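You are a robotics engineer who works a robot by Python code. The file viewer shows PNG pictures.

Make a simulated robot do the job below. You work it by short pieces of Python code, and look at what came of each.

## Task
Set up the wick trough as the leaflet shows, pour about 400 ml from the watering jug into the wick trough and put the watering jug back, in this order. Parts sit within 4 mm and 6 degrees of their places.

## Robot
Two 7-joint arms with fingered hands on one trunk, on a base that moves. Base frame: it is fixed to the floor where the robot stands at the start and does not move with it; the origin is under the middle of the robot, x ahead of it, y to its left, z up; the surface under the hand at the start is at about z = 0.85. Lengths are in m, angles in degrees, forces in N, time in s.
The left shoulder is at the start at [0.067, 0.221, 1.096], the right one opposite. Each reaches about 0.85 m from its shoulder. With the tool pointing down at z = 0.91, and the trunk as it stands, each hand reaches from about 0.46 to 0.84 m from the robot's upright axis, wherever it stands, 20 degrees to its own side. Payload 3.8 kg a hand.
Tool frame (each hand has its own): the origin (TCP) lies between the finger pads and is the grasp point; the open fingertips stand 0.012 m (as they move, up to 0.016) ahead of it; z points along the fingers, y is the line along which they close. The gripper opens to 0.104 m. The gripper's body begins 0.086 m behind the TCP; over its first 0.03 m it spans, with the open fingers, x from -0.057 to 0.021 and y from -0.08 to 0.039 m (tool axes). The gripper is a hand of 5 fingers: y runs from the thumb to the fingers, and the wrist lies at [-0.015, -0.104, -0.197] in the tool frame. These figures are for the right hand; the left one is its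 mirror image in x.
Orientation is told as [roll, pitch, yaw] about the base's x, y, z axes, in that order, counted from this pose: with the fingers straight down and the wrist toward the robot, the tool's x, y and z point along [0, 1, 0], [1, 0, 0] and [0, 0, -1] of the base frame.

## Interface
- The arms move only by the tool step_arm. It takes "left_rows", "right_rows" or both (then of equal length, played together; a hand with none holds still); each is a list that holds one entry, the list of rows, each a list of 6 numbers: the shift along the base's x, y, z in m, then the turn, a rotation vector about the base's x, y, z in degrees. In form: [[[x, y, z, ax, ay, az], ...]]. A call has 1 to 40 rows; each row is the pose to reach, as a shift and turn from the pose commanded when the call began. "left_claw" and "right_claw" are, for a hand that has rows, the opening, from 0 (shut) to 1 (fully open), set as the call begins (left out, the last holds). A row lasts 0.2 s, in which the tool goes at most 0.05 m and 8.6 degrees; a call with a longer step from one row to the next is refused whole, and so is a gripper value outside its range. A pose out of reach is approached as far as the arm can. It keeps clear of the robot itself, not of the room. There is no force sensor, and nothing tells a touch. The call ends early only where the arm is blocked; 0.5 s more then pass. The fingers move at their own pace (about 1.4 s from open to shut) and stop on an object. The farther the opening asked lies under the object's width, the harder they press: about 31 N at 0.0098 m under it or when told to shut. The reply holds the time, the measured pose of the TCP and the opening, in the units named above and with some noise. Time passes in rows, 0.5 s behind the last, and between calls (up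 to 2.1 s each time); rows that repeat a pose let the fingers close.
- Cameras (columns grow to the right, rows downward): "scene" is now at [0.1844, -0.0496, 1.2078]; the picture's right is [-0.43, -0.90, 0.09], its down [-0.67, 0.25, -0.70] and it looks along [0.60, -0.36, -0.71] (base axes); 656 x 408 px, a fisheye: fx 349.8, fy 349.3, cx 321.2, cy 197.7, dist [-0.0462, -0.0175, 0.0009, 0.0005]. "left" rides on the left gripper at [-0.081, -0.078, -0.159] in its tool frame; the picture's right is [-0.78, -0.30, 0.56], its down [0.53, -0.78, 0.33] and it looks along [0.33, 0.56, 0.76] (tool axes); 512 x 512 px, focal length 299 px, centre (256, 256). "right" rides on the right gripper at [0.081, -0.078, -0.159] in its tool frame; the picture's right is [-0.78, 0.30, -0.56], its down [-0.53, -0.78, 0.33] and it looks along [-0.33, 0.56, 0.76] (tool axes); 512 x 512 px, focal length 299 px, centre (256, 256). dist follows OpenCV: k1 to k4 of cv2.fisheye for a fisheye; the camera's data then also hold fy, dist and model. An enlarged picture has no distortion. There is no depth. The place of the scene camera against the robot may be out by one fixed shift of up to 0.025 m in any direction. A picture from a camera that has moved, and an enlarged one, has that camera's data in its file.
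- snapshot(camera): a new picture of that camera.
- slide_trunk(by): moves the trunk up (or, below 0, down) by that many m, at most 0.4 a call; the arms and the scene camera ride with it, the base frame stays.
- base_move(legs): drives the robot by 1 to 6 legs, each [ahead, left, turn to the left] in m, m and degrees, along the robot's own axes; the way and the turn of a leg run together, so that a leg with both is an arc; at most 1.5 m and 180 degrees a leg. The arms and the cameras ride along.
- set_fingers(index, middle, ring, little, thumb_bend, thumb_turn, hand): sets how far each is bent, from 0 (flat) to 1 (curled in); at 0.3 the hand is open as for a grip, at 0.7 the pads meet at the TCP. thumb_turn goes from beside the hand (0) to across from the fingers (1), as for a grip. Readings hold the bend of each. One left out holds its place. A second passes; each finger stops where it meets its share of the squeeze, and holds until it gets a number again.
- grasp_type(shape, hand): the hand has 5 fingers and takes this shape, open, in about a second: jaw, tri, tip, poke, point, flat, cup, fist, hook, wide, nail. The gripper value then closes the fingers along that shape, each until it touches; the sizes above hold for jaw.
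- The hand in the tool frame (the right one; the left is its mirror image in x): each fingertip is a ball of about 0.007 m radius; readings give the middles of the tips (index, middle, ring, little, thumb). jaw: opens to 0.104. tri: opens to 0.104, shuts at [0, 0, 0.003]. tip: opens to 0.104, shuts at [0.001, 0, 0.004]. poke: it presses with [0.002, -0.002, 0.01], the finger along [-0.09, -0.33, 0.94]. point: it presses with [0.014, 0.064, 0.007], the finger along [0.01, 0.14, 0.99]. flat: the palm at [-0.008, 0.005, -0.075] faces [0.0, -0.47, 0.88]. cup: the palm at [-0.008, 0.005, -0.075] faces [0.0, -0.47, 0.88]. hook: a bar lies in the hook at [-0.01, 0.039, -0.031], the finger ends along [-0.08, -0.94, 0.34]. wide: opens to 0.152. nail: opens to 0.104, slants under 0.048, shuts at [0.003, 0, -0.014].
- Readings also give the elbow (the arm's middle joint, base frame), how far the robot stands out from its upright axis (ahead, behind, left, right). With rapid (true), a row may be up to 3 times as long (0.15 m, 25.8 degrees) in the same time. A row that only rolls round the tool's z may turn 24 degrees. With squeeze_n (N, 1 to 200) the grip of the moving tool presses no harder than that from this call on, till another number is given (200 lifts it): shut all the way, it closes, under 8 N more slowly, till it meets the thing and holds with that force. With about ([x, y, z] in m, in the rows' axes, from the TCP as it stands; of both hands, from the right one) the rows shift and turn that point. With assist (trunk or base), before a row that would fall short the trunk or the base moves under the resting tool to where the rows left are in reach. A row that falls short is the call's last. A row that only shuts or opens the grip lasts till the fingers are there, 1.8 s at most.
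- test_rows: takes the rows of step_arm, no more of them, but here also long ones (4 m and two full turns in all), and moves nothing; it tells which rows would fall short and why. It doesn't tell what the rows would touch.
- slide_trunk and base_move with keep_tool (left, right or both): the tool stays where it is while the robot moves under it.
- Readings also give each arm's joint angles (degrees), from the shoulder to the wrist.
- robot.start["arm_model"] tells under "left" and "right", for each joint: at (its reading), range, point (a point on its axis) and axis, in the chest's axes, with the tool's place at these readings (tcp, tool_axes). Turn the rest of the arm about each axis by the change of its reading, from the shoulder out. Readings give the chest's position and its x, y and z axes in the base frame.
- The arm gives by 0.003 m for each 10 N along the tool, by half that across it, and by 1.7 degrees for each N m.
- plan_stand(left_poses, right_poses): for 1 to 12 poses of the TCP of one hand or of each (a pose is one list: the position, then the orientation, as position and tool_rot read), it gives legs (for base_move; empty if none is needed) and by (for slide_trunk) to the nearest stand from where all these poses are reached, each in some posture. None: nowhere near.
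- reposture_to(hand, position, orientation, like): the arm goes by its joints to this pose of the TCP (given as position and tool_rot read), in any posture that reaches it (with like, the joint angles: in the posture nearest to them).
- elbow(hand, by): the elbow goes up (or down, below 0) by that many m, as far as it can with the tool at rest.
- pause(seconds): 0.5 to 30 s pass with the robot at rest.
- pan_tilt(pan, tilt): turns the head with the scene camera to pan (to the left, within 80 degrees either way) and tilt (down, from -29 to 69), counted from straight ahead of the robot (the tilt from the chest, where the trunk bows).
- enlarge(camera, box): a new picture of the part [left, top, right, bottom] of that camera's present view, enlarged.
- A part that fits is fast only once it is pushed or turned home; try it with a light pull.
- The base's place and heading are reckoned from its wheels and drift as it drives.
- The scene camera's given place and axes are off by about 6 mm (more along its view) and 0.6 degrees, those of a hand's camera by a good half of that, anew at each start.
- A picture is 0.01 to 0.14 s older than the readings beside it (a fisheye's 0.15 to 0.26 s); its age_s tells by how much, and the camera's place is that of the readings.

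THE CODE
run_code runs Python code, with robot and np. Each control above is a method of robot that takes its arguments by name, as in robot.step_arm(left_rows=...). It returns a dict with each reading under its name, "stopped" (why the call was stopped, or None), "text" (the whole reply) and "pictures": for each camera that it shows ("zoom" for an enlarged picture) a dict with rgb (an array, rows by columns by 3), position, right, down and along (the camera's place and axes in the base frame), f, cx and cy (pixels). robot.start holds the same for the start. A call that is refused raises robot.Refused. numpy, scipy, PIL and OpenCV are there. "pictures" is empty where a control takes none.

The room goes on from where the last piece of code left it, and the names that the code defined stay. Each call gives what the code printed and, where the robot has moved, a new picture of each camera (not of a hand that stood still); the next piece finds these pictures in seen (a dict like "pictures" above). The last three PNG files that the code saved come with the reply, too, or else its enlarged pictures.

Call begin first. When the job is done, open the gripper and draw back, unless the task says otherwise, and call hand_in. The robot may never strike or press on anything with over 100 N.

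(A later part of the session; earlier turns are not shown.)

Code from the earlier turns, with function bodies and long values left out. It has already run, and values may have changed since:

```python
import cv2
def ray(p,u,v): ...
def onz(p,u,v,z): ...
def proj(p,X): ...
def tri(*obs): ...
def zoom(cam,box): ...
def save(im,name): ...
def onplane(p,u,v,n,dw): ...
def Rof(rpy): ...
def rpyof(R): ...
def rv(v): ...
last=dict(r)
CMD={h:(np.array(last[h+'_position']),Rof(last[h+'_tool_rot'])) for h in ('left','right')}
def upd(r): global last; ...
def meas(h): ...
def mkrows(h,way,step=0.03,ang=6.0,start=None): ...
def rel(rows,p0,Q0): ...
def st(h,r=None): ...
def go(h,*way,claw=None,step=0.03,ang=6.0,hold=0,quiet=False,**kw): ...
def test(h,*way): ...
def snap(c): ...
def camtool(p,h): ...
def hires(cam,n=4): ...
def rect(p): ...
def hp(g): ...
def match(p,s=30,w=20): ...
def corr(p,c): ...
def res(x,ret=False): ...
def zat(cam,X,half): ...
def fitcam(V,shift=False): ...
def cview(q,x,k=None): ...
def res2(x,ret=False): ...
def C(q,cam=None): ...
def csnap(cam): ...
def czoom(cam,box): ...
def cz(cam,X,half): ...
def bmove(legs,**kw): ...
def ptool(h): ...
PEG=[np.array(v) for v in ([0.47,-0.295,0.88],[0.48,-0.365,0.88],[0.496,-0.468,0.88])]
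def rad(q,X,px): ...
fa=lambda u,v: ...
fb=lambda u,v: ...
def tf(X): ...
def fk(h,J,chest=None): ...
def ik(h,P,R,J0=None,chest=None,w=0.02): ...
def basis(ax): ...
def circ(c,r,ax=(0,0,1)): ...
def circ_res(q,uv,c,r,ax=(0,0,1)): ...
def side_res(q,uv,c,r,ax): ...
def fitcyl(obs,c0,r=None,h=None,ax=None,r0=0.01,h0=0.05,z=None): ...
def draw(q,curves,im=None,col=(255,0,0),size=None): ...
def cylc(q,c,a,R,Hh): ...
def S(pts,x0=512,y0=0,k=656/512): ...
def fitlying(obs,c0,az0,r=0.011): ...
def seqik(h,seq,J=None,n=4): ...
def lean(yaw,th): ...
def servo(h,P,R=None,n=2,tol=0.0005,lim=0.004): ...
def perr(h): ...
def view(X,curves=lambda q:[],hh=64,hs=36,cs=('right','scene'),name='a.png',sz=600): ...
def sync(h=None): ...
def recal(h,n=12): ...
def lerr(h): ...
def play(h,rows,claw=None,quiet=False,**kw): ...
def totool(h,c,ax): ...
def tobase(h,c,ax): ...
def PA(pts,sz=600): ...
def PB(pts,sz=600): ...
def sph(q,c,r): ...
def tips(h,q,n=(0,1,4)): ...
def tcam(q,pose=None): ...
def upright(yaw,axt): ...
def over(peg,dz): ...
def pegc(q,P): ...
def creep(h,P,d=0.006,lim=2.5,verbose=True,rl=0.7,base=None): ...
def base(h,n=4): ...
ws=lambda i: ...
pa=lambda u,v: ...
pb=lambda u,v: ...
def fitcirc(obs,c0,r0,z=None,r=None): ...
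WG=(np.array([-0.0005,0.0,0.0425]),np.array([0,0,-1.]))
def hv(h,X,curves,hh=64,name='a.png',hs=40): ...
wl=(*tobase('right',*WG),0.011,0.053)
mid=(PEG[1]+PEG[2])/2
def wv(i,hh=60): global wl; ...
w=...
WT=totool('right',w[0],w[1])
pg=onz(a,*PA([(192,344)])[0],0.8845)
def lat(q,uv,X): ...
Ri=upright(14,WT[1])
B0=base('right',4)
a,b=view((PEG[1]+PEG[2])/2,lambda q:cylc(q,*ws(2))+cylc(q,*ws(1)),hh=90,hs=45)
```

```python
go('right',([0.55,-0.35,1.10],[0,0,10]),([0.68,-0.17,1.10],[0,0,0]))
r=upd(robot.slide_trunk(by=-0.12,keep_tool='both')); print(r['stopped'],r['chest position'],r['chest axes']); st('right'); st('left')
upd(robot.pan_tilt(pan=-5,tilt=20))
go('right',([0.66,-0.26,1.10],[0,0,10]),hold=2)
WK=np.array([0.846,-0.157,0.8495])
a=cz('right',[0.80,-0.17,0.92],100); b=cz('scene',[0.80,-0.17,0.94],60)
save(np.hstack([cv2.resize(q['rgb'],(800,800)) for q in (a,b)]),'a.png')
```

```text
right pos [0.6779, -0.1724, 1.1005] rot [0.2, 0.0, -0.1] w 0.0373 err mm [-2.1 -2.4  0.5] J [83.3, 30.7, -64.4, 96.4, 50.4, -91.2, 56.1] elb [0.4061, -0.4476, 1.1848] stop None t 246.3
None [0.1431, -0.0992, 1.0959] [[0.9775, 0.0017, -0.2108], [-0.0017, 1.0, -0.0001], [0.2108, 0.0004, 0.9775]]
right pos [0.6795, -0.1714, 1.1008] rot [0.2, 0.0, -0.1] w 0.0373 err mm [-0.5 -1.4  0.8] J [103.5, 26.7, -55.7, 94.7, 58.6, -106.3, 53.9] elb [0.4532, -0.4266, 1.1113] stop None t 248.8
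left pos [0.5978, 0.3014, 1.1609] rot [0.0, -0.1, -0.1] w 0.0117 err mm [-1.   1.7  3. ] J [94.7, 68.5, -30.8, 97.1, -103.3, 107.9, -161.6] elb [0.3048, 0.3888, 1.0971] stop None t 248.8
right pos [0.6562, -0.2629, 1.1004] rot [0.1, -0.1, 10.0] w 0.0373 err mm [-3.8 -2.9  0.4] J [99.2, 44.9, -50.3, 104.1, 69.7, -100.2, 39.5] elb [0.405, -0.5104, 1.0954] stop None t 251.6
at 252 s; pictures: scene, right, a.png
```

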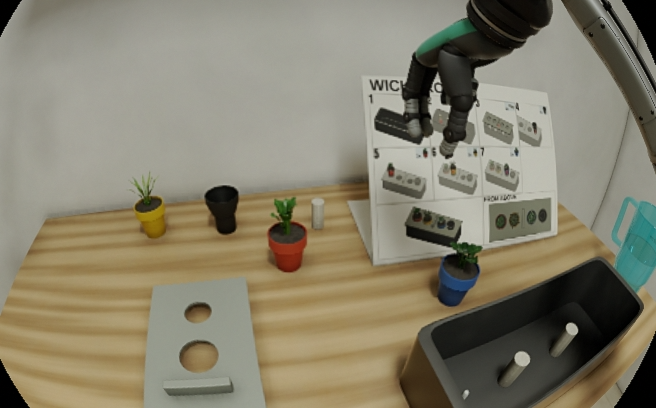

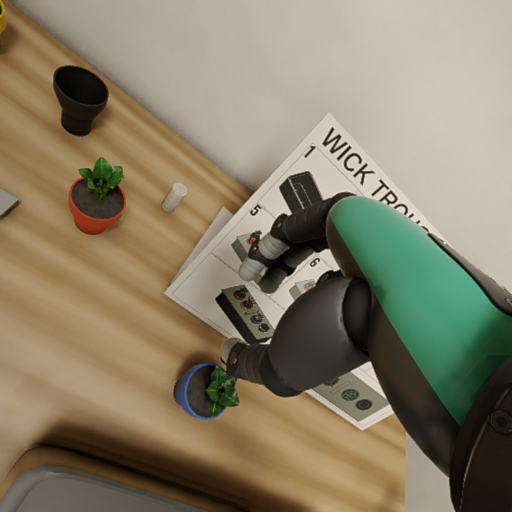

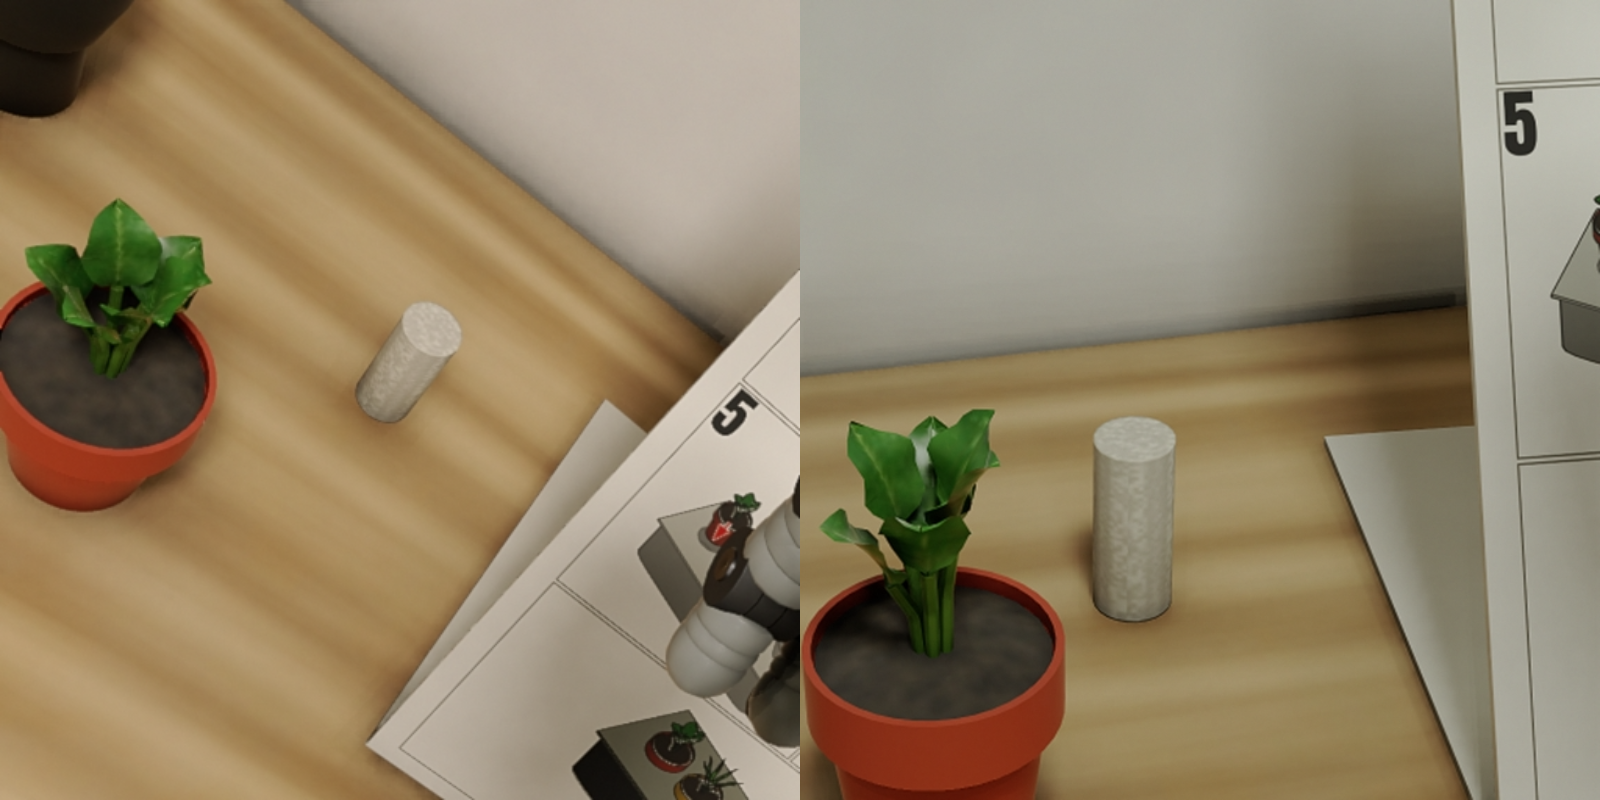

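```python
print('wick',tri((a,*pa(431,330)),(b,*pb(1134,439))),onz(a,*pa(431,330),0.9025))
R_=C(seen['right'],'right'); S_=C(seen['scene'],'scene')
print('leaf BL',tri((R_,164,292),(S_,373,265)),onz(a,*pa(366,744),0.852),'TL',tri((R_,329,112),(S_,362,75)))
red=fitcirc([(a,PA([(216,380),(190,427),(130,454),(60,437),(10,390),(20,291),(200,332)],800)),(b,PB([(802,650),(935,727),(1065,650),(1000,574),(850,590),(850,707),(1020,708)],800))],[0.745,-0.10,0.914],0.03)
print('leaf top',tri((a,*pa(118,200)),(b,*pb(850,422))))
print('table back',onz(a,*pa(300,10),0.85),onz(a,*pa(720,343),0.85))
for yaw in (0,10):
  for rl in (0,-8):
    print(yaw,rl,ik('right',[0.847,-0.157,0.892],[rl,0,yaw]),ik('right',[0.847,-0.157,0.98],[rl,0,yaw]),Rof([rl,0,yaw])[:,2])
```

```text
wick (array([ 0.843 , -0.1578,  0.9032]), [0.0004, 0.0004]) [ 0.8433 -0.1581  0.9025]
leaf BL (array([ 0.7317, -0.2371,  0.8538]), [0.0002, 0.0002]) [ 0.7307 -0.2378  0.852 ] TL (array([ 0.8708, -0.2245,  1.1181]), [0.0003, 0.0003])
[ 0.7475 -0.1055  0.9113] r 0.029 res [-0.2 -1.1  0.4 -0.1 -1.   0.3 -0.3  0.6  0.3  0.6  0.5 -0.1 -0.5  1. ]
leaf top (array([ 0.7564, -0.0895,  0.9647]), [0.0006, 0.0006])
table back [ 0.9626 -0.0211  0.85  ] [ 0.9995 -0.2464  0.85  ]
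0 0 (array([ 90.7454,  11.9168, -66.8641,  54.5408,  45.3031, -70.9707,  40.5515]), 0.0, 34.9) (array([ 99.186 ,   9.8507, -64.1609,  51.0903,  49.0814, -77.7156,  36.713 ]), 0.0, 32.9) [ 0.  0. -1.]
0 -8 (array([ 93.9094,   8.1971, -72.4569,  50.5505,  43.7194, -73.4108,  39.9854]), 0.0, 31.2) (array([101.5051,   5.7841, -67.8328,  46.7719,  45.9895, -80.0209,  34.7063]), 0.0, 28.8) [ 0.     -0.1392 -0.9903]
10 0 (array([ 89.8596,  13.4194, -64.8075,  54.658 ,  50.1979, -67.5319,  28.3819]), 0.0, 36.4) (array([ 99.1243,  11.7224, -64.0201,  51.2148,  55.3006, -74.0789,  25.7649]), 0.0, 34.7) [ 0.  0. -1.]
10 -8 (array([ 91.1786,  10.6488, -67.4715,  53.6036,  44.5756, -70.5447,  28.6764]), 0.0, 33.6) (array([100.5625,   8.975 , -66.8981,  50.0713,  50.3986, -76.4686,  25.2759]), 0.0, 32.0) [ 0.0242 -0.1371 -0.9903]
at 252 s; pictures: none, as the robot has not moved
```

```python
RED=np.array([0.7475,-0.1055,0.85])
WK=np.array([0.8432,-0.158,0.8495]); wl=(WK,np.array([0,0,1.]),0.011,0.053)
recal('right',4)
go('right',([0.70,-0.16,1.08],[0,0,2]),([0.835,-0.14,1.02],None,0.02),([0.843,-0.145,0.96],None,0.015),claw=0.46,hold=2)
creep('right',[0.843,-0.158,0.93],0.012,base=base('right',1),lim=3.5)
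a,b=view(WK+[0,0,0.06],lambda q:cylc(q,*wl),hh=70,hs=60)
```

```text
4 median [-1.9 -2.   0.9 -1.9 -1.7  0.1] [ 0.01 -0.1   0.08] sd [1.1 1.5 0.6 0.7 0.9 0.9]
right pos [0.8447, -0.1457, 0.96] rot [-0.1, 0.3, 1.9] w 0.0463 err mm [ 1.7 -0.7  0. ] J [97.7, 9.1, -65.8, 50.9, 49.8, -75.4, 36.4] elb [0.4749, -0.3396, 1.0827] stop None t 255.5
   [ 0.843  -0.1493  0.95  ] de [ 0.1  0.8 -0.8] dr [ 0.02 -0.07  0.01] w 0.0463
   [ 0.843  -0.1537  0.94  ] de [-0.3  0.8  0.6] dr [-0.05 -0.07  0.09] w 0.0463
   [ 0.843 -0.158  0.93 ] de [-0.2  0.1 -0.1] dr [-0.05 -0.06 -0.09] w 0.0463
at 258 s; pictures: scene, right, a.png
```

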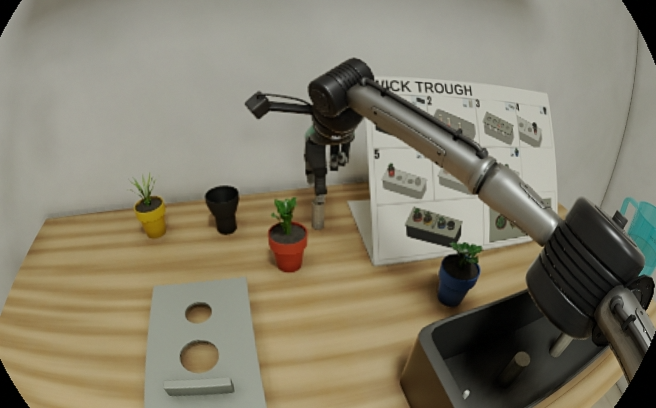

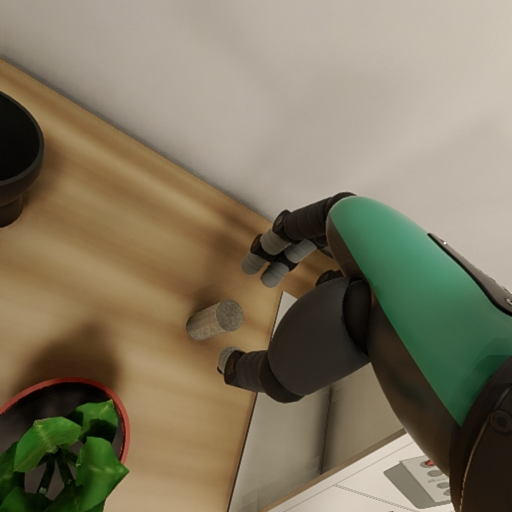

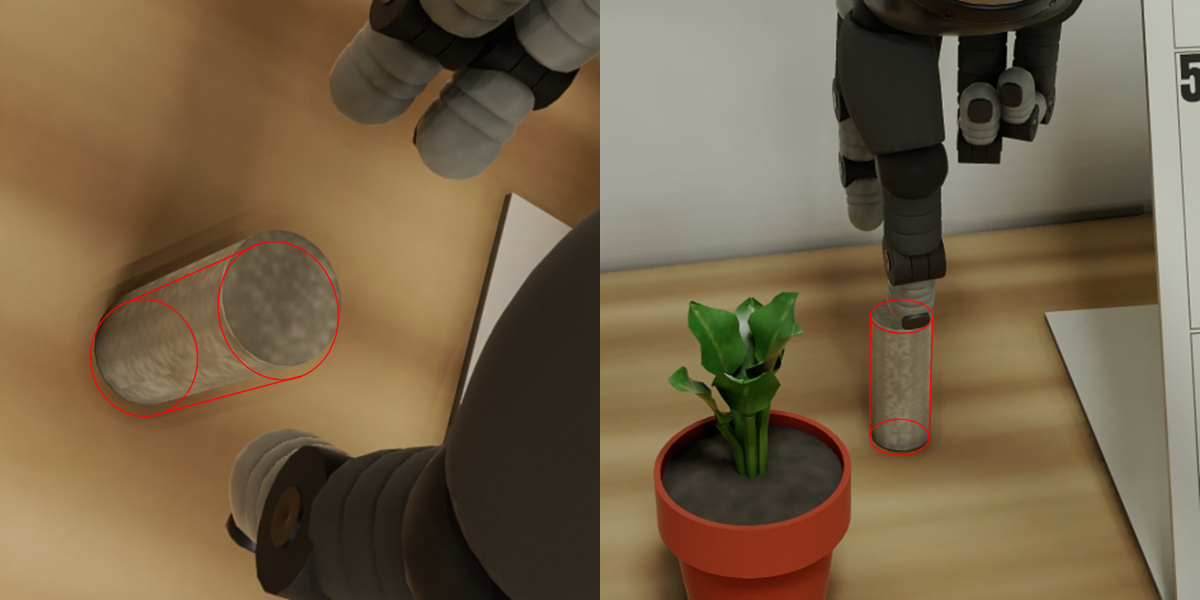

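```python
at=tcam(a); X=onz(at,*PA([(280,298)])[0],0.9025); print(X)
def brightspot(h,X,z):
    return tcam(cz(h,X,64))
G=np.r_[X[:2],0.892]+CMD['right'][1]@[0.0005,0,0]
ok=creep('right',G+[0,0,0.024],0.007,lim=3.5)
wl=(np.r_[X[:2],0.8495],np.array([0,0,1.]),0.011,0.053)
a,b=hv('right',WK+[0,0,0.04],lambda q:cylc(q,*wl))
```

```text
[ 0.8447 -0.1582  0.9025]
   [ 0.8436 -0.1579  0.9253] de [ 0.1 -0.1 -0.8] dr [-0.03  0.07  0.06] w 0.0463
   [ 0.8441 -0.1578  0.9207] de [-0.2 -0.7 -0.9] dr [-0.    0.1  -0.03] w 0.0463
   [ 0.8447 -0.1577  0.916 ] de [ 0.3 -0.2 -0.7] dr [ 0.01 -0.    0.04] w 0.0463
at 260 s; pictures: scene, right, a.png
```

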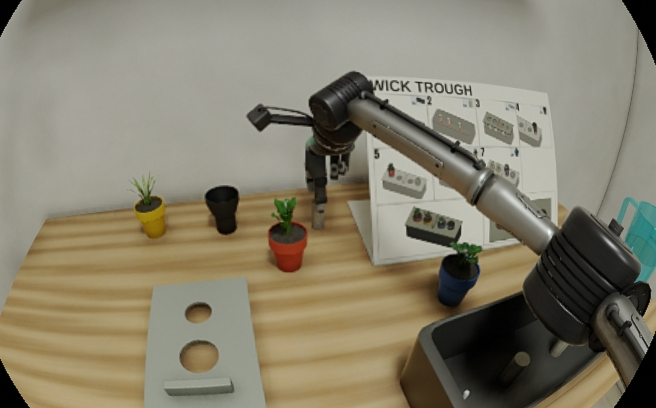

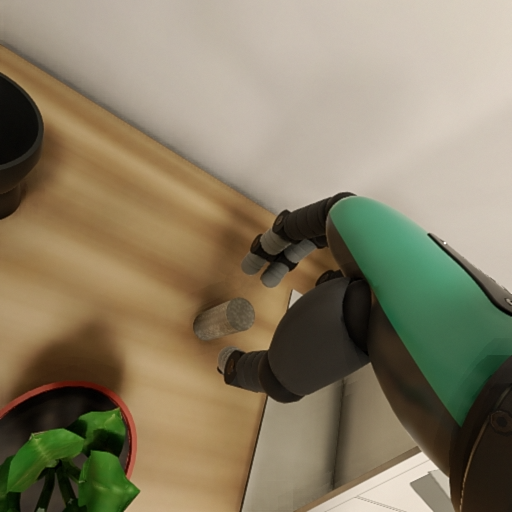

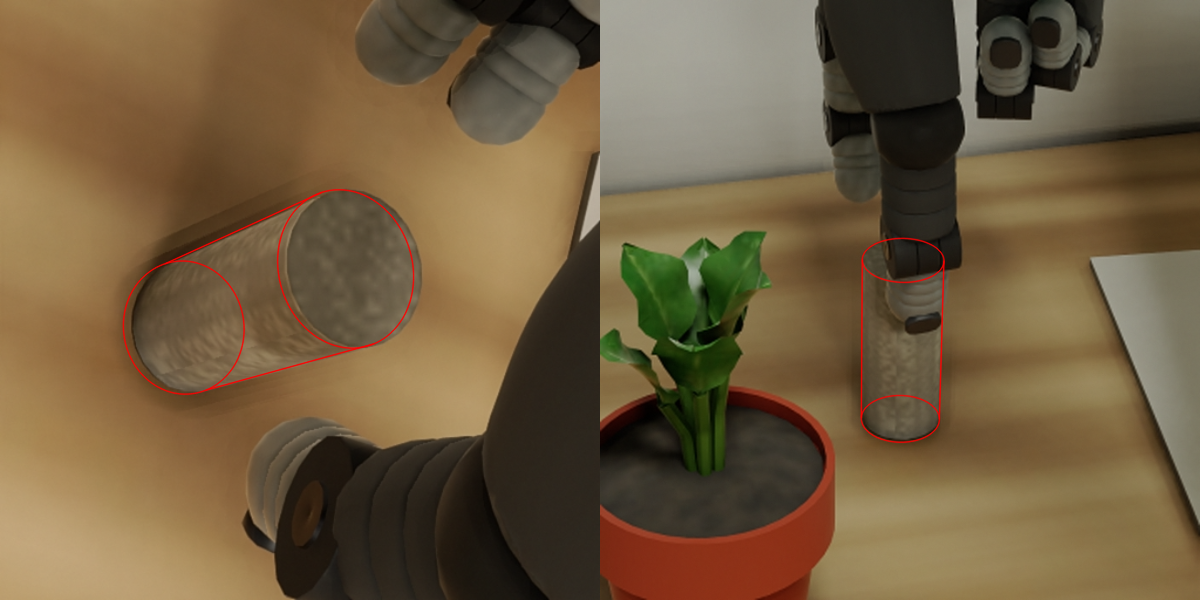

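```python
ok=creep('right',G+[0.0003,-0.0005,0.0005],0.006,lim=3.0)
wl=(*tobase('right',*WG),0.011,0.053)
a,b=hv('right',WK+[0,0,0.04],lambda q:cylc(q,*wl))
```

```text
[ 0.8448 -0.1579  0.9101] de [ 0.5 -0.7 -0.1] dr [ 0.05 -0.01 -0.02] w 0.0463
   [ 0.8449 -0.158   0.9042] de [ 0.7  0.3 -0.8] dr [ 0.01  0.04 -0.04] w 0.0463
   [ 0.8449 -0.1581  0.8984] de [-0.  -0.5  0.2] dr [-0.08 -0.06 -0.05] w 0.0463
   [ 0.845  -0.1582  0.8925] de [-0.5  0.5 -0. ] dr [ 0.04  0.1  -0.04] w 0.0463
at 262 s; pictures: scene, right, a.png
```

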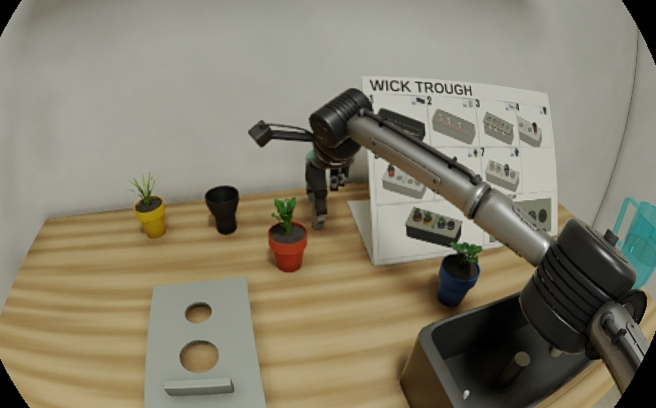

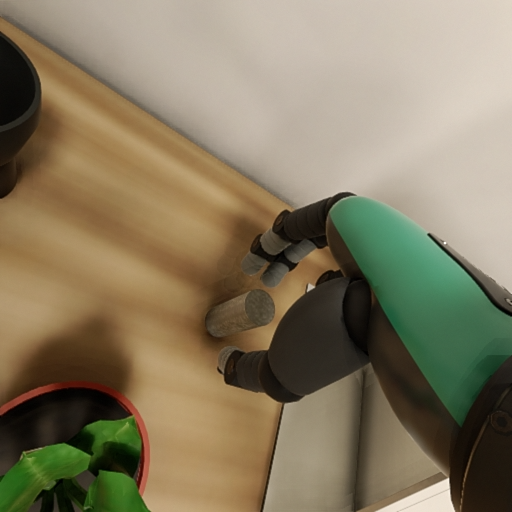

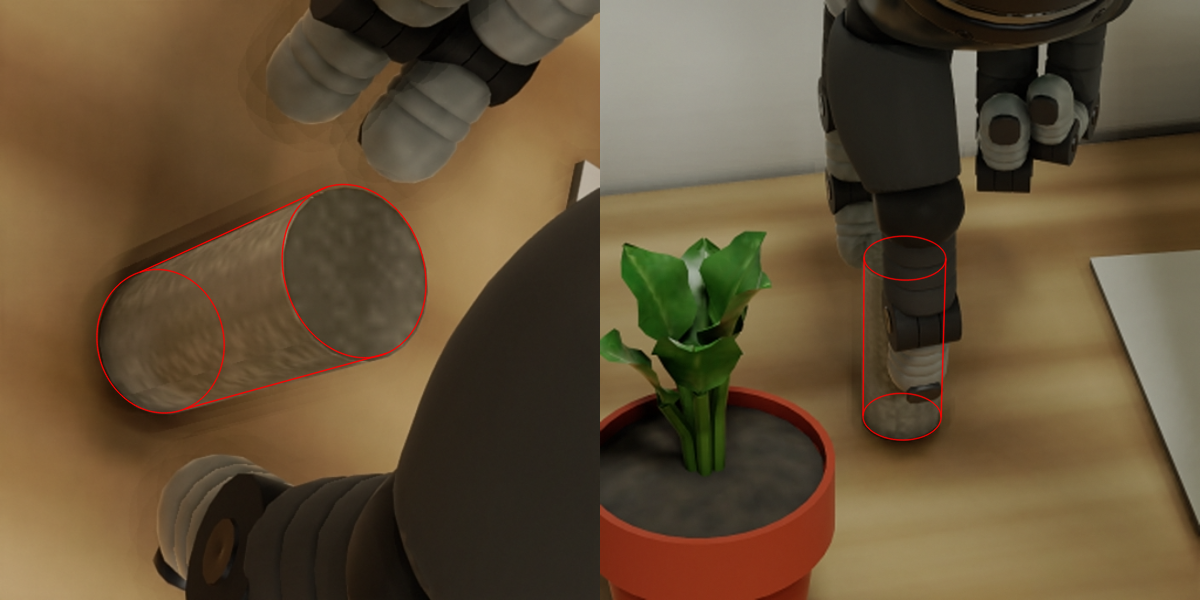

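```python
go('right',(None,None),claw=0.0,hold=8,squeeze_n=15)
print(last['right_fingertips'])
P=CMD['right'][0]
go('right',(P+[0,0,0.008],None,0.004),(P+[0,0.012,0.05],None,0.012),([0.835,-0.142,1.04],None,0.02),([0.70,-0.16,1.08],None),([0.60,-0.2,1.08],[0,0,10]),hold=1)
def chest_at(x,y,z,hd=0):
    # from measured trunk stations: z -> x offset, bow
    zs=[1.0959,1.1196,1.2237]; dx=np.interp(z,zs,[0.0324,0.0249,-0.0085]); bw=np.interp(z,zs,[12.17,10.37,4.0])
    if z>zs[-1]: dx=-0.0085-(z-zs[-1])*0.3; bw=max(0,4-(z-zs[-1])*55)
    Rz=rv([0,0,hd]); return (np.array([x,y,z])+Rz@[dx,0,0],(Rz@rv([0,bw,0])).T)
def seq2(h,seq,J,ch):
    prev=None; out=[]
    for P,R in seq:
        R=Rof(R) if np.shape(R)==(3,) else R; mm=99;ee=0
        for p_,Q_ in (mkrows(h,[(P,R)],0.08,20,start=prev) if prev is not None else [(np.array(P,float),R)]):
            J,e,m=ik(h,p_,Q_,J,ch); mm=min(mm,m); ee=max(ee,e)
        prev=(np.array(P,float),R); print('   ',np.round(P,3),rpyof(R).round(),J.round(),ee,mm,'elb',fk(h,J,ch)[2][3].round(2))
    return J
lidseq=[([0.505,0.0,0.87],[0,0,9]),([0.505,0.0,1.04],[0,0,9]),([0.50,-0.2,1.04],[0,0,-40]),([0.4955,-0.419,1.04],[0,0,-80]),([0.4955,-0.419,0.97],[0,0,-80])]
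for bx,by,z_ in [(0.0,-0.1,1.2),(0.0,0.0,1.2)]:
    print('right',bx,by,z_); seq2('right',lidseq,[60,30,-68,110,35,-86,64],chest_at(bx,by,z_))
for bx,by,z_ in [(0.0,-0.25,1.2),(0.05,-0.3,1.2)]:
    print('left',bx,by,z_); seq2('left',lidseq,[60,60,-68,110,80,-70,30],chest_at(bx,by,z_))
```

```text
right pos [0.8452, -0.1575, 0.8918] rot [-0.1, 0.4, 1.9] w 0.0141 err mm [ 0.2  0.7 -0.7] J [91.7, 12.5, -68.7, 54.2, 48.3, -69.6, 38.7] elb [0.4705, -0.3541, 1.0464] stop None t 264.9
[[0.0094, 0.0137, 0.0043], [-0.0087, 0.0134, 0.0033], [-0.0245, -0.0049, -0.065], [-0.0355, -0.0055, -0.0705], [0.0009, -0.0147, 0.0037]]
right pos [0.6016, -0.1993, 1.0784] rot [-0.1, 0.0, 9.8] w 0.0143 err mm [ 1.6  0.7 -1.6] J [100.5, 42.5, -55.5, 116.2, 70.7, -101.9, 54.7] elb [0.4121, -0.5005, 1.106] stop None t 269.6
right 0.0 -0.1 1.2
    [0.505 0.    0.87 ] [0. 0. 9.] [ 63.   9. -76.  89.  24. -81.  66.] 0 32.2 elb [ 0.29 -0.34  1.05]
    [0.505 0.    1.04 ] [0. 0. 9.] [ 80.   7. -67.  94.  40. -96.  63.] 0 19.1 elb [ 0.32 -0.33  1.13]
    [ 0.5  -0.2   1.04] [  0.   0. -40.] [ 115.   31. -104.  108.   71.  -97.  114.] 0 17.3 elb [ 0.29 -0.45  1.28]
    [ 0.496 -0.419  1.04 ] [  0.   0. -80.] [ 132.   49. -129.  105.   81.  -98.  127.] 0 16.8 elb [ 0.22 -0.53  1.31]
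    [ 0.496 -0.419  0.97 ] [  0.   0. -80.] [ 122.   50. -127.  105.   74.  -94.  132.] 0 19.6 elb [ 0.23 -0.53  1.27]
right 0.0 0.0 1.2
    [0.505 0.    0.87 ] [0. 0. 9.] [ 60.  27. -72. 103.  27. -78.  62.] 0 36.7 elb [ 0.27 -0.33  1.04]
    [0.505 0.    1.04 ] [0. 0. 9.] [ 76.  25. -63. 108.  44. -95.  59.] 0 19.6 elb [ 0.3  -0.32  1.12]
    [ 0.5  -0.2   1.04] [  0.   0. -40.] [109.  50. -98. 116.  63. -98. 102.] 0 17.4 elb [ 0.24 -0.43  1.24]
    [ 0.496 -0.419  1.04 ] [  0.   0. -80.] [ 132.   63. -127.  102.   70.  -97.  113.] 0 17.6 elb [ 0.17 -0.47  1.27]
    [ 0.496 -0.419  0.97 ] [  0.   0. -80.] [ 122.   63. -127.  102.   65.  -92.  118.] 0 19.7 elb [ 0.18 -0.47  1.25]
left 0.0 -0.25 1.2
    [0.505 0.    0.87 ] [0. 0. 9.] [ 55.  64. -66. 115.  36. -67.  66.] 0 29.0 elb [0.16 0.22 1.11]
    [0.505 0.    1.04 ] [0. 0. 9.] [ 71.  65. -55. 120.  55. -86.  57.] 0 23.9 elb [0.18 0.23 1.15]
    [ 0.5  -0.2   1.04] [  0.   0. -40.] [ 75.  41. -60. 110.  66. -76.  23.] 0 24.7 elb [0.27 0.14 1.13]
    [ 0.496 -0.419  1.04 ] [  0.   0. -80.] [ 82.   2. -64.  72.  79. -73. -16.] 0 25.0 elb [ 0.33 -0.05  1.14]
    [ 0.496 -0.419  0.97 ] [  0.   0. -80.] [ 76.   3. -68.  72.  76. -67. -19.] 0 26.2 elb [ 0.32 -0.04  1.11]
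left 0.05 -0.3 1.2
    [0.505 0.    0.87 ] [0. 0. 9.] [ 52.  79. -68. 124.  37. -58.  68.] 0 20.1 elb [0.15 0.2  1.15]
    [0.505 0.    1.04 ] [0. 0. 9.] [ 68.  83. -54. 129.  63. -77.  55.] 0 14.7 elb [0.15 0.21 1.18]
    [ 0.5  -0.2   1.04] [  0.   0. -40.] [ 73.  56. -58. 124.  72. -74.  24.] 0 14.2 elb [0.27 0.15 1.14]
    [ 0.496 -0.419  1.04 ] [  0.   0. -80.] [ 81.  16. -67.  94.  81. -73.  -7.] 0 27.0 elb [ 0.37 -0.02  1.14]
    [ 0.496 -0.419  0.97 ] [  0.   0. -80.] [ 75.  17. -71.  94.  76. -66. -10.] 0 40.3 elb [ 0.36 -0.02  1.1 ]
at 270 s; pictures: scene, right
```

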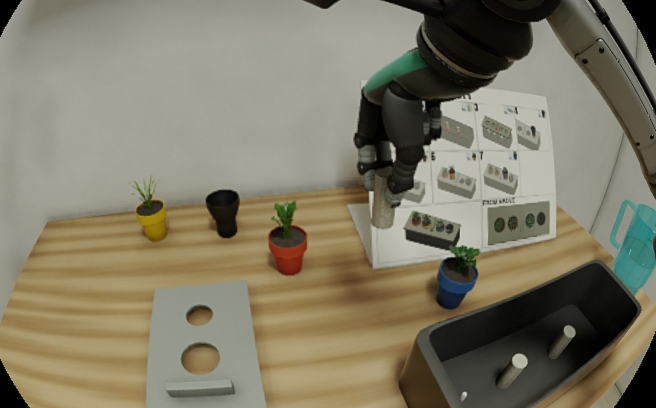

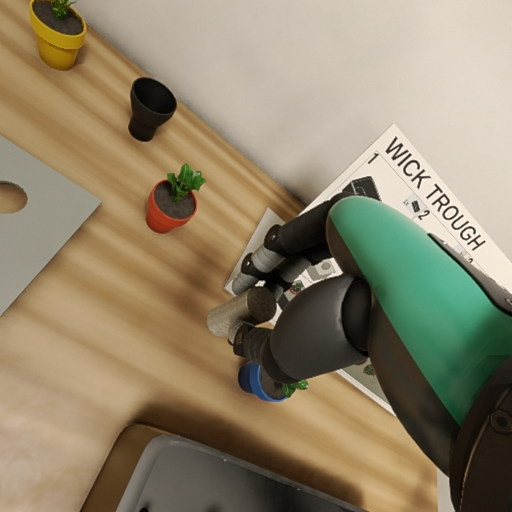

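```python
def bmove(legs,**kw):
    a=np.array(last['robot x, y, heading'])
    r=upd(robot.base_move(legs=legs,**kw)); print(a,'->',r['robot x, y, heading'],r['stopped'],r['stands out']); sync(); return r
def trunk(by,**kw):
    r=upd(robot.slide_trunk(by=by,**kw)); print(r['stopped'],r['chest position'],r['trunk travel left (down, up)']); sync(); return r
bmove([[-0.10,-0.11,0]])
trunk(0.08,keep_tool='both')
upd(robot.pan_tilt(pan=-15,tilt=40))
WT=(WG[0].copy(),WG[1].copy()); Ri=upright(12,WT[1])
go('right',(over(PEG[0],0.13),Ri),hold=1)
for dz in (0.12,0.11,0.10): go('right',(over(PEG[0],dz),Ri),hold=1,quiet=True)
recal('right')
go('right',(over(PEG[0],0.09),Ri),hold=1)
a=tcam(cz('right',PEG[0]+[0,0,0.03],70)); b=cz('scene',PEG[0]+[0,0,0.03],50)
wl=(*tobase('right',*WT),0.011,0.053)
save(np.hstack([draw(q,cylc(q,*wl)+pegc(q,PEG[0])+cylc(q,*ws(1)),cv2.resize(q['rgb'],(600,600))) for q in (a,b)]),'a.png')
```

```text
[ 0.1104 -0.0993  0.5   ] -> [0.0051, -0.2141, 0.1] None [0.544, 0.392, 0.557, 0.476]
None [0.0094, -0.2104, 1.1862] [-0.257, 0.2]
right pos [0.474, -0.2948, 1.0575] rot [-0.2, -0.1, 12.0] w 0.0144 err mm [-0.5  0.7 -0.3] J [84.2, 46.5, -64.6, 123.2, 59.7, -89.8, 58.0] elb [0.2689, -0.6224, 1.1481] stop None t 275.5
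4 median [-0.7 -0.3 -0.3 -0.9 -0.4 -0.5] [-0.09 -0.02  0.02] sd [0.4 0.8 0.5 0.2 0.8 0.8]
right pos [0.4755, -0.2953, 1.0191] rot [-0.2, 0.0, 12.0] w 0.0144 err mm [1.  0.2 1.3] J [79.8, 47.7, -67.2, 124.3, 54.6, -86.1, 58.9] elb [0.2607, -0.63, 1.1322] stop None t 277.8
at 278 s; pictures: scene, right, left, a.png
```

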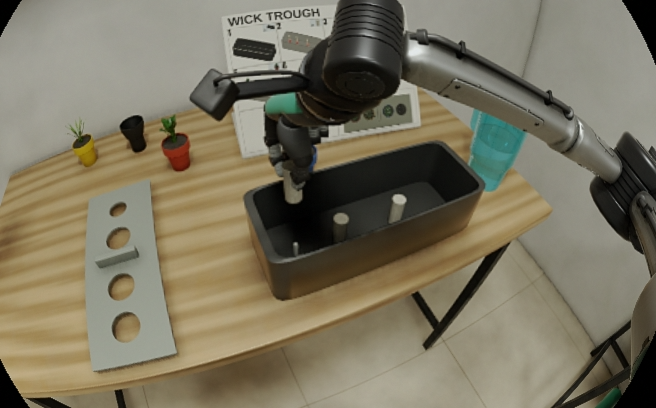

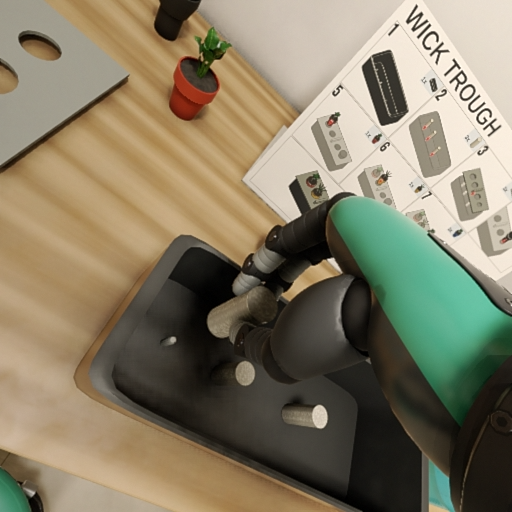

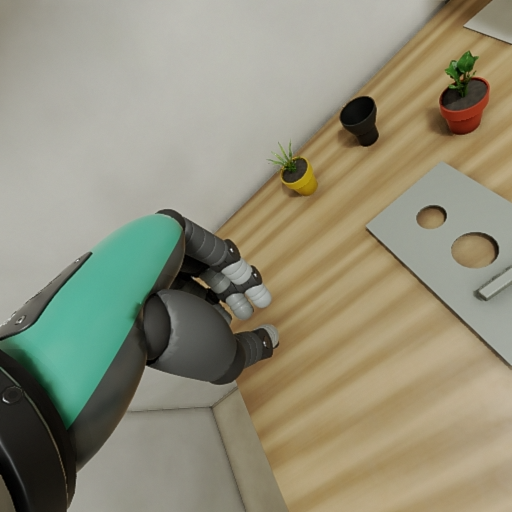

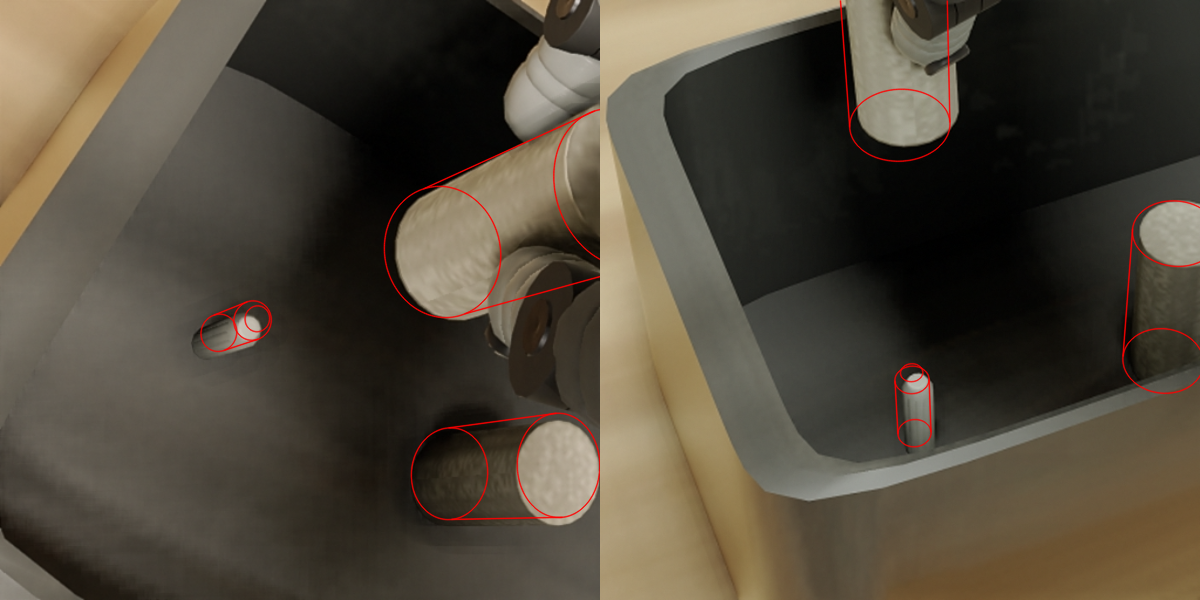

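```python
pg=onz(a,*PA([(249,327)])[0],0.8845); print(pg,tri((a,*PA([(249,327)])[0]),(b,*PB([(915,381)])[0])),PEG[0])
dP=pg-PEG[0]; PEG[0]=pg
go('right',(over(PEG[0],0.055),Ri),step=0.015,hold=1)
creep('right',over(PEG[0],0.031),0.008,lim=3.2)
a,b=wv(0)
```

```text
[ 0.4723 -0.2957  0.8845] (array([ 0.4724, -0.296 ,  0.8844]), [0.0003, 0.0003]) [ 0.4746 -0.2959  0.8853]
right pos [0.4718, -0.2961, 0.9834] rot [-0.2, 0.0, 12.0] w 0.0144 err mm [-0.4 -0.9  1.4] J [75.8, 48.8, -69.6, 125.4, 49.8, -83.1, 60.1] elb [0.251, -0.6339, 1.1194] stop None t 278.9
   [ 0.4722 -0.2952  0.974 ] de [0.1 0.8 1.4] dr [-0.03 -0.08 -0.01] w 0.0144
   [ 0.4722 -0.2952  0.966 ] de [0.2 0.1 1.5] dr [-0.02 -0.03 -0.05] w 0.0144
   [ 0.4722 -0.2952  0.958 ] de [0.2 1.  1.9] dr [-0.03  0.01 -0.04] w 0.0145
at 281 s; pictures: scene, right, b.png, a.png
```

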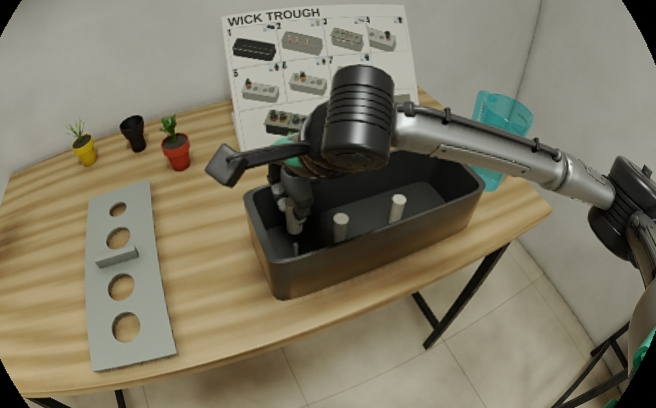

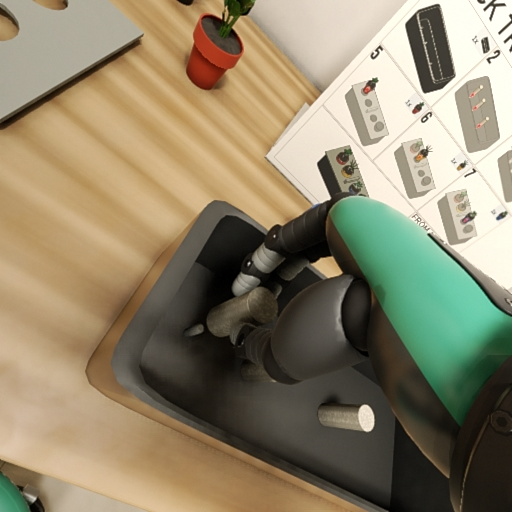

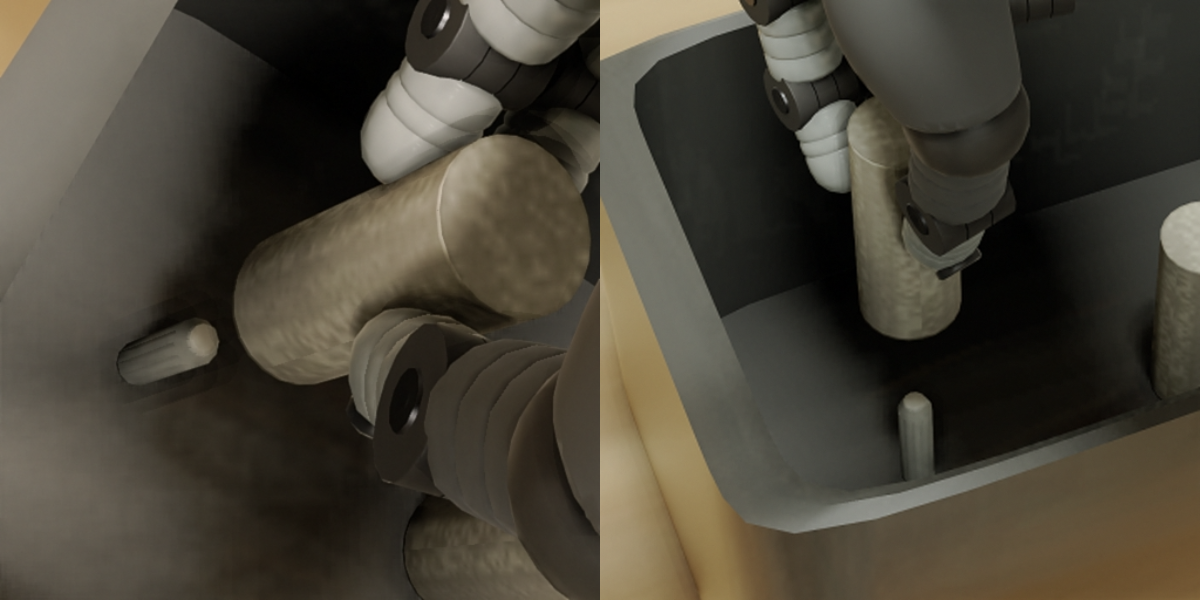

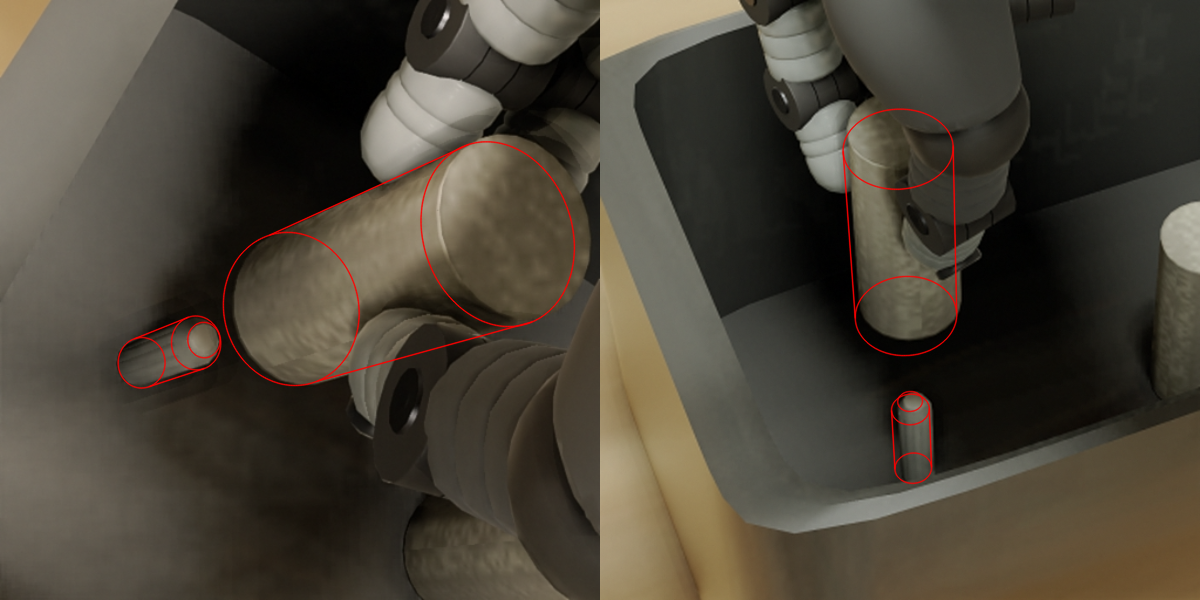

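```python
obs=[(a,'top',PA([(439,210),(498,135),(590,245),(535,315),(462,280),(555,163),(455,155)])),(a,'side',PA([(300,222),(360,195),(335,378)])),(a,'bot',PA([(234,305),(250,254),(250,355),(300,384)]))]
for dz in (0,0.0025,0.004):
    w=fitcyl(obs,wl[0],r=0.011,h=0.053,z=wl[0][2]+dz); print(totool('right',w[0],w[1]),lat(b,PB([(911,303)])[0],w[0])[1])
pg=onz(a,*PA([(202,340)])[0],0.8845); print(pg,PEG[0],lat(b,PB([(915,401)])[0],pg))
print(last['right_fingertips'])
```

```text
bottom [ 0.4733 -0.2967  0.9155] top [ 0.4747 -0.2968  0.9685] tilt deg [ 1.48   -0.1122] r 0.011 h 0.053 rms mm 0.13
(array([-0.0017,  0.0008,  0.0425]), array([-0.0073,  0.0249, -0.9997])) 0.3347994545159188
bottom [ 0.4723 -0.2961  0.918 ] top [ 0.4731 -0.2959  0.971 ] tilt deg [0.849  0.1909] r 0.011 h 0.053 rms mm 0.19
(array([-0.0009, -0.0001,  0.04  ]), array([ 0.0002,  0.0152, -0.9999])) 0.8176005817814678
bottom [ 0.4717 -0.2957  0.9195] top [ 0.4721 -0.2954  0.9725] tilt deg [0.4699 0.3716] r 0.011 h 0.053 rms mm 0.27
(array([-0.0004, -0.0006,  0.0385]), array([ 0.0046,  0.0094, -0.9999])) 1.1062799867336832
[ 0.4721 -0.2954  0.8845] [ 0.4723 -0.2957  0.8845] (array([-0.1624, -0.9867,  0.    ]), np.float64(1.3542096601316853))
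[[0.0089, 0.0127, 0.0036], [-0.0081, 0.0144, 0.0042], [-0.0245, -0.0034, -0.0655], [-0.0371, -0.0064, -0.0701], [-0.0018, -0.0147, 0.0032]]
at 281 s; pictures: none, as the robot has not moved
```

```python
w=fitcyl(obs,wl[0],r=0.011,h=0.053,z=wl[0][2]+0.0025); WT=totool('right',w[0],w[1])
PEG[0]=pg+[0.0003,-0.0005,0]; Ri=upright(12,WT[1])
go('right',(over(PEG[0],0.028),Ri),hold=1,quiet=True)
creep('right',over(PEG[0],0.003),0.007,lim=3.2)
B0=base('right',3)
ok=creep('right',over(PEG[0],-0.012),0.003,base=B0,lim=3)
a,b=wv(0)
```

```text
bottom [ 0.4723 -0.2961  0.918 ] top [ 0.4731 -0.2959  0.971 ] tilt deg [0.849  0.1909] r 0.011 h 0.053 rms mm 0.19
   [ 0.4716 -0.2952  0.9462] de [ 0.9 -0.3 -1.3] dr [0.23 0.29 0.03] w 0.0145
   [ 0.4716 -0.2952  0.94  ] de [ 1.2 -0.9 -0.3] dr [0.21 0.21 0.03] w 0.0145
   [ 0.4716 -0.2952  0.9337] de [ 0.1 -2.1 -0.9] dr [0.19 0.28 0.05] w 0.0143
   [ 0.4716 -0.2952  0.9275] de [ 1.4 -0.1 -0.3] dr [0.3  0.22 0.02] w 0.0133
   [ 0.4716 -0.2952  0.9245] de [-0.3  0.7 -0.6] dr [-0.05  0.01 -0.1 ] w 0.0133
   [ 0.4716 -0.2952  0.9215] de [-0.3  0.5 -0.7] dr [-0.12  0.14 -0.05] w 0.0133
   [ 0.4716 -0.2952  0.9185] de [ 0.5  0.7 -0.7] dr [ 0.01  0.04 -0.01] w 0.0133
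   [ 0.4716 -0.2952  0.9155] de [ 0.7  0.9 -1. ] dr [-0.04 -0.01  0.08] w 0.0134
   [ 0.4716 -0.2952  0.9125] de [-0.5  1.   0.1] dr [-0.09  0.02 -0.06] w 0.0145
at 287 s; pictures: scene, right, b.png, a.png
```

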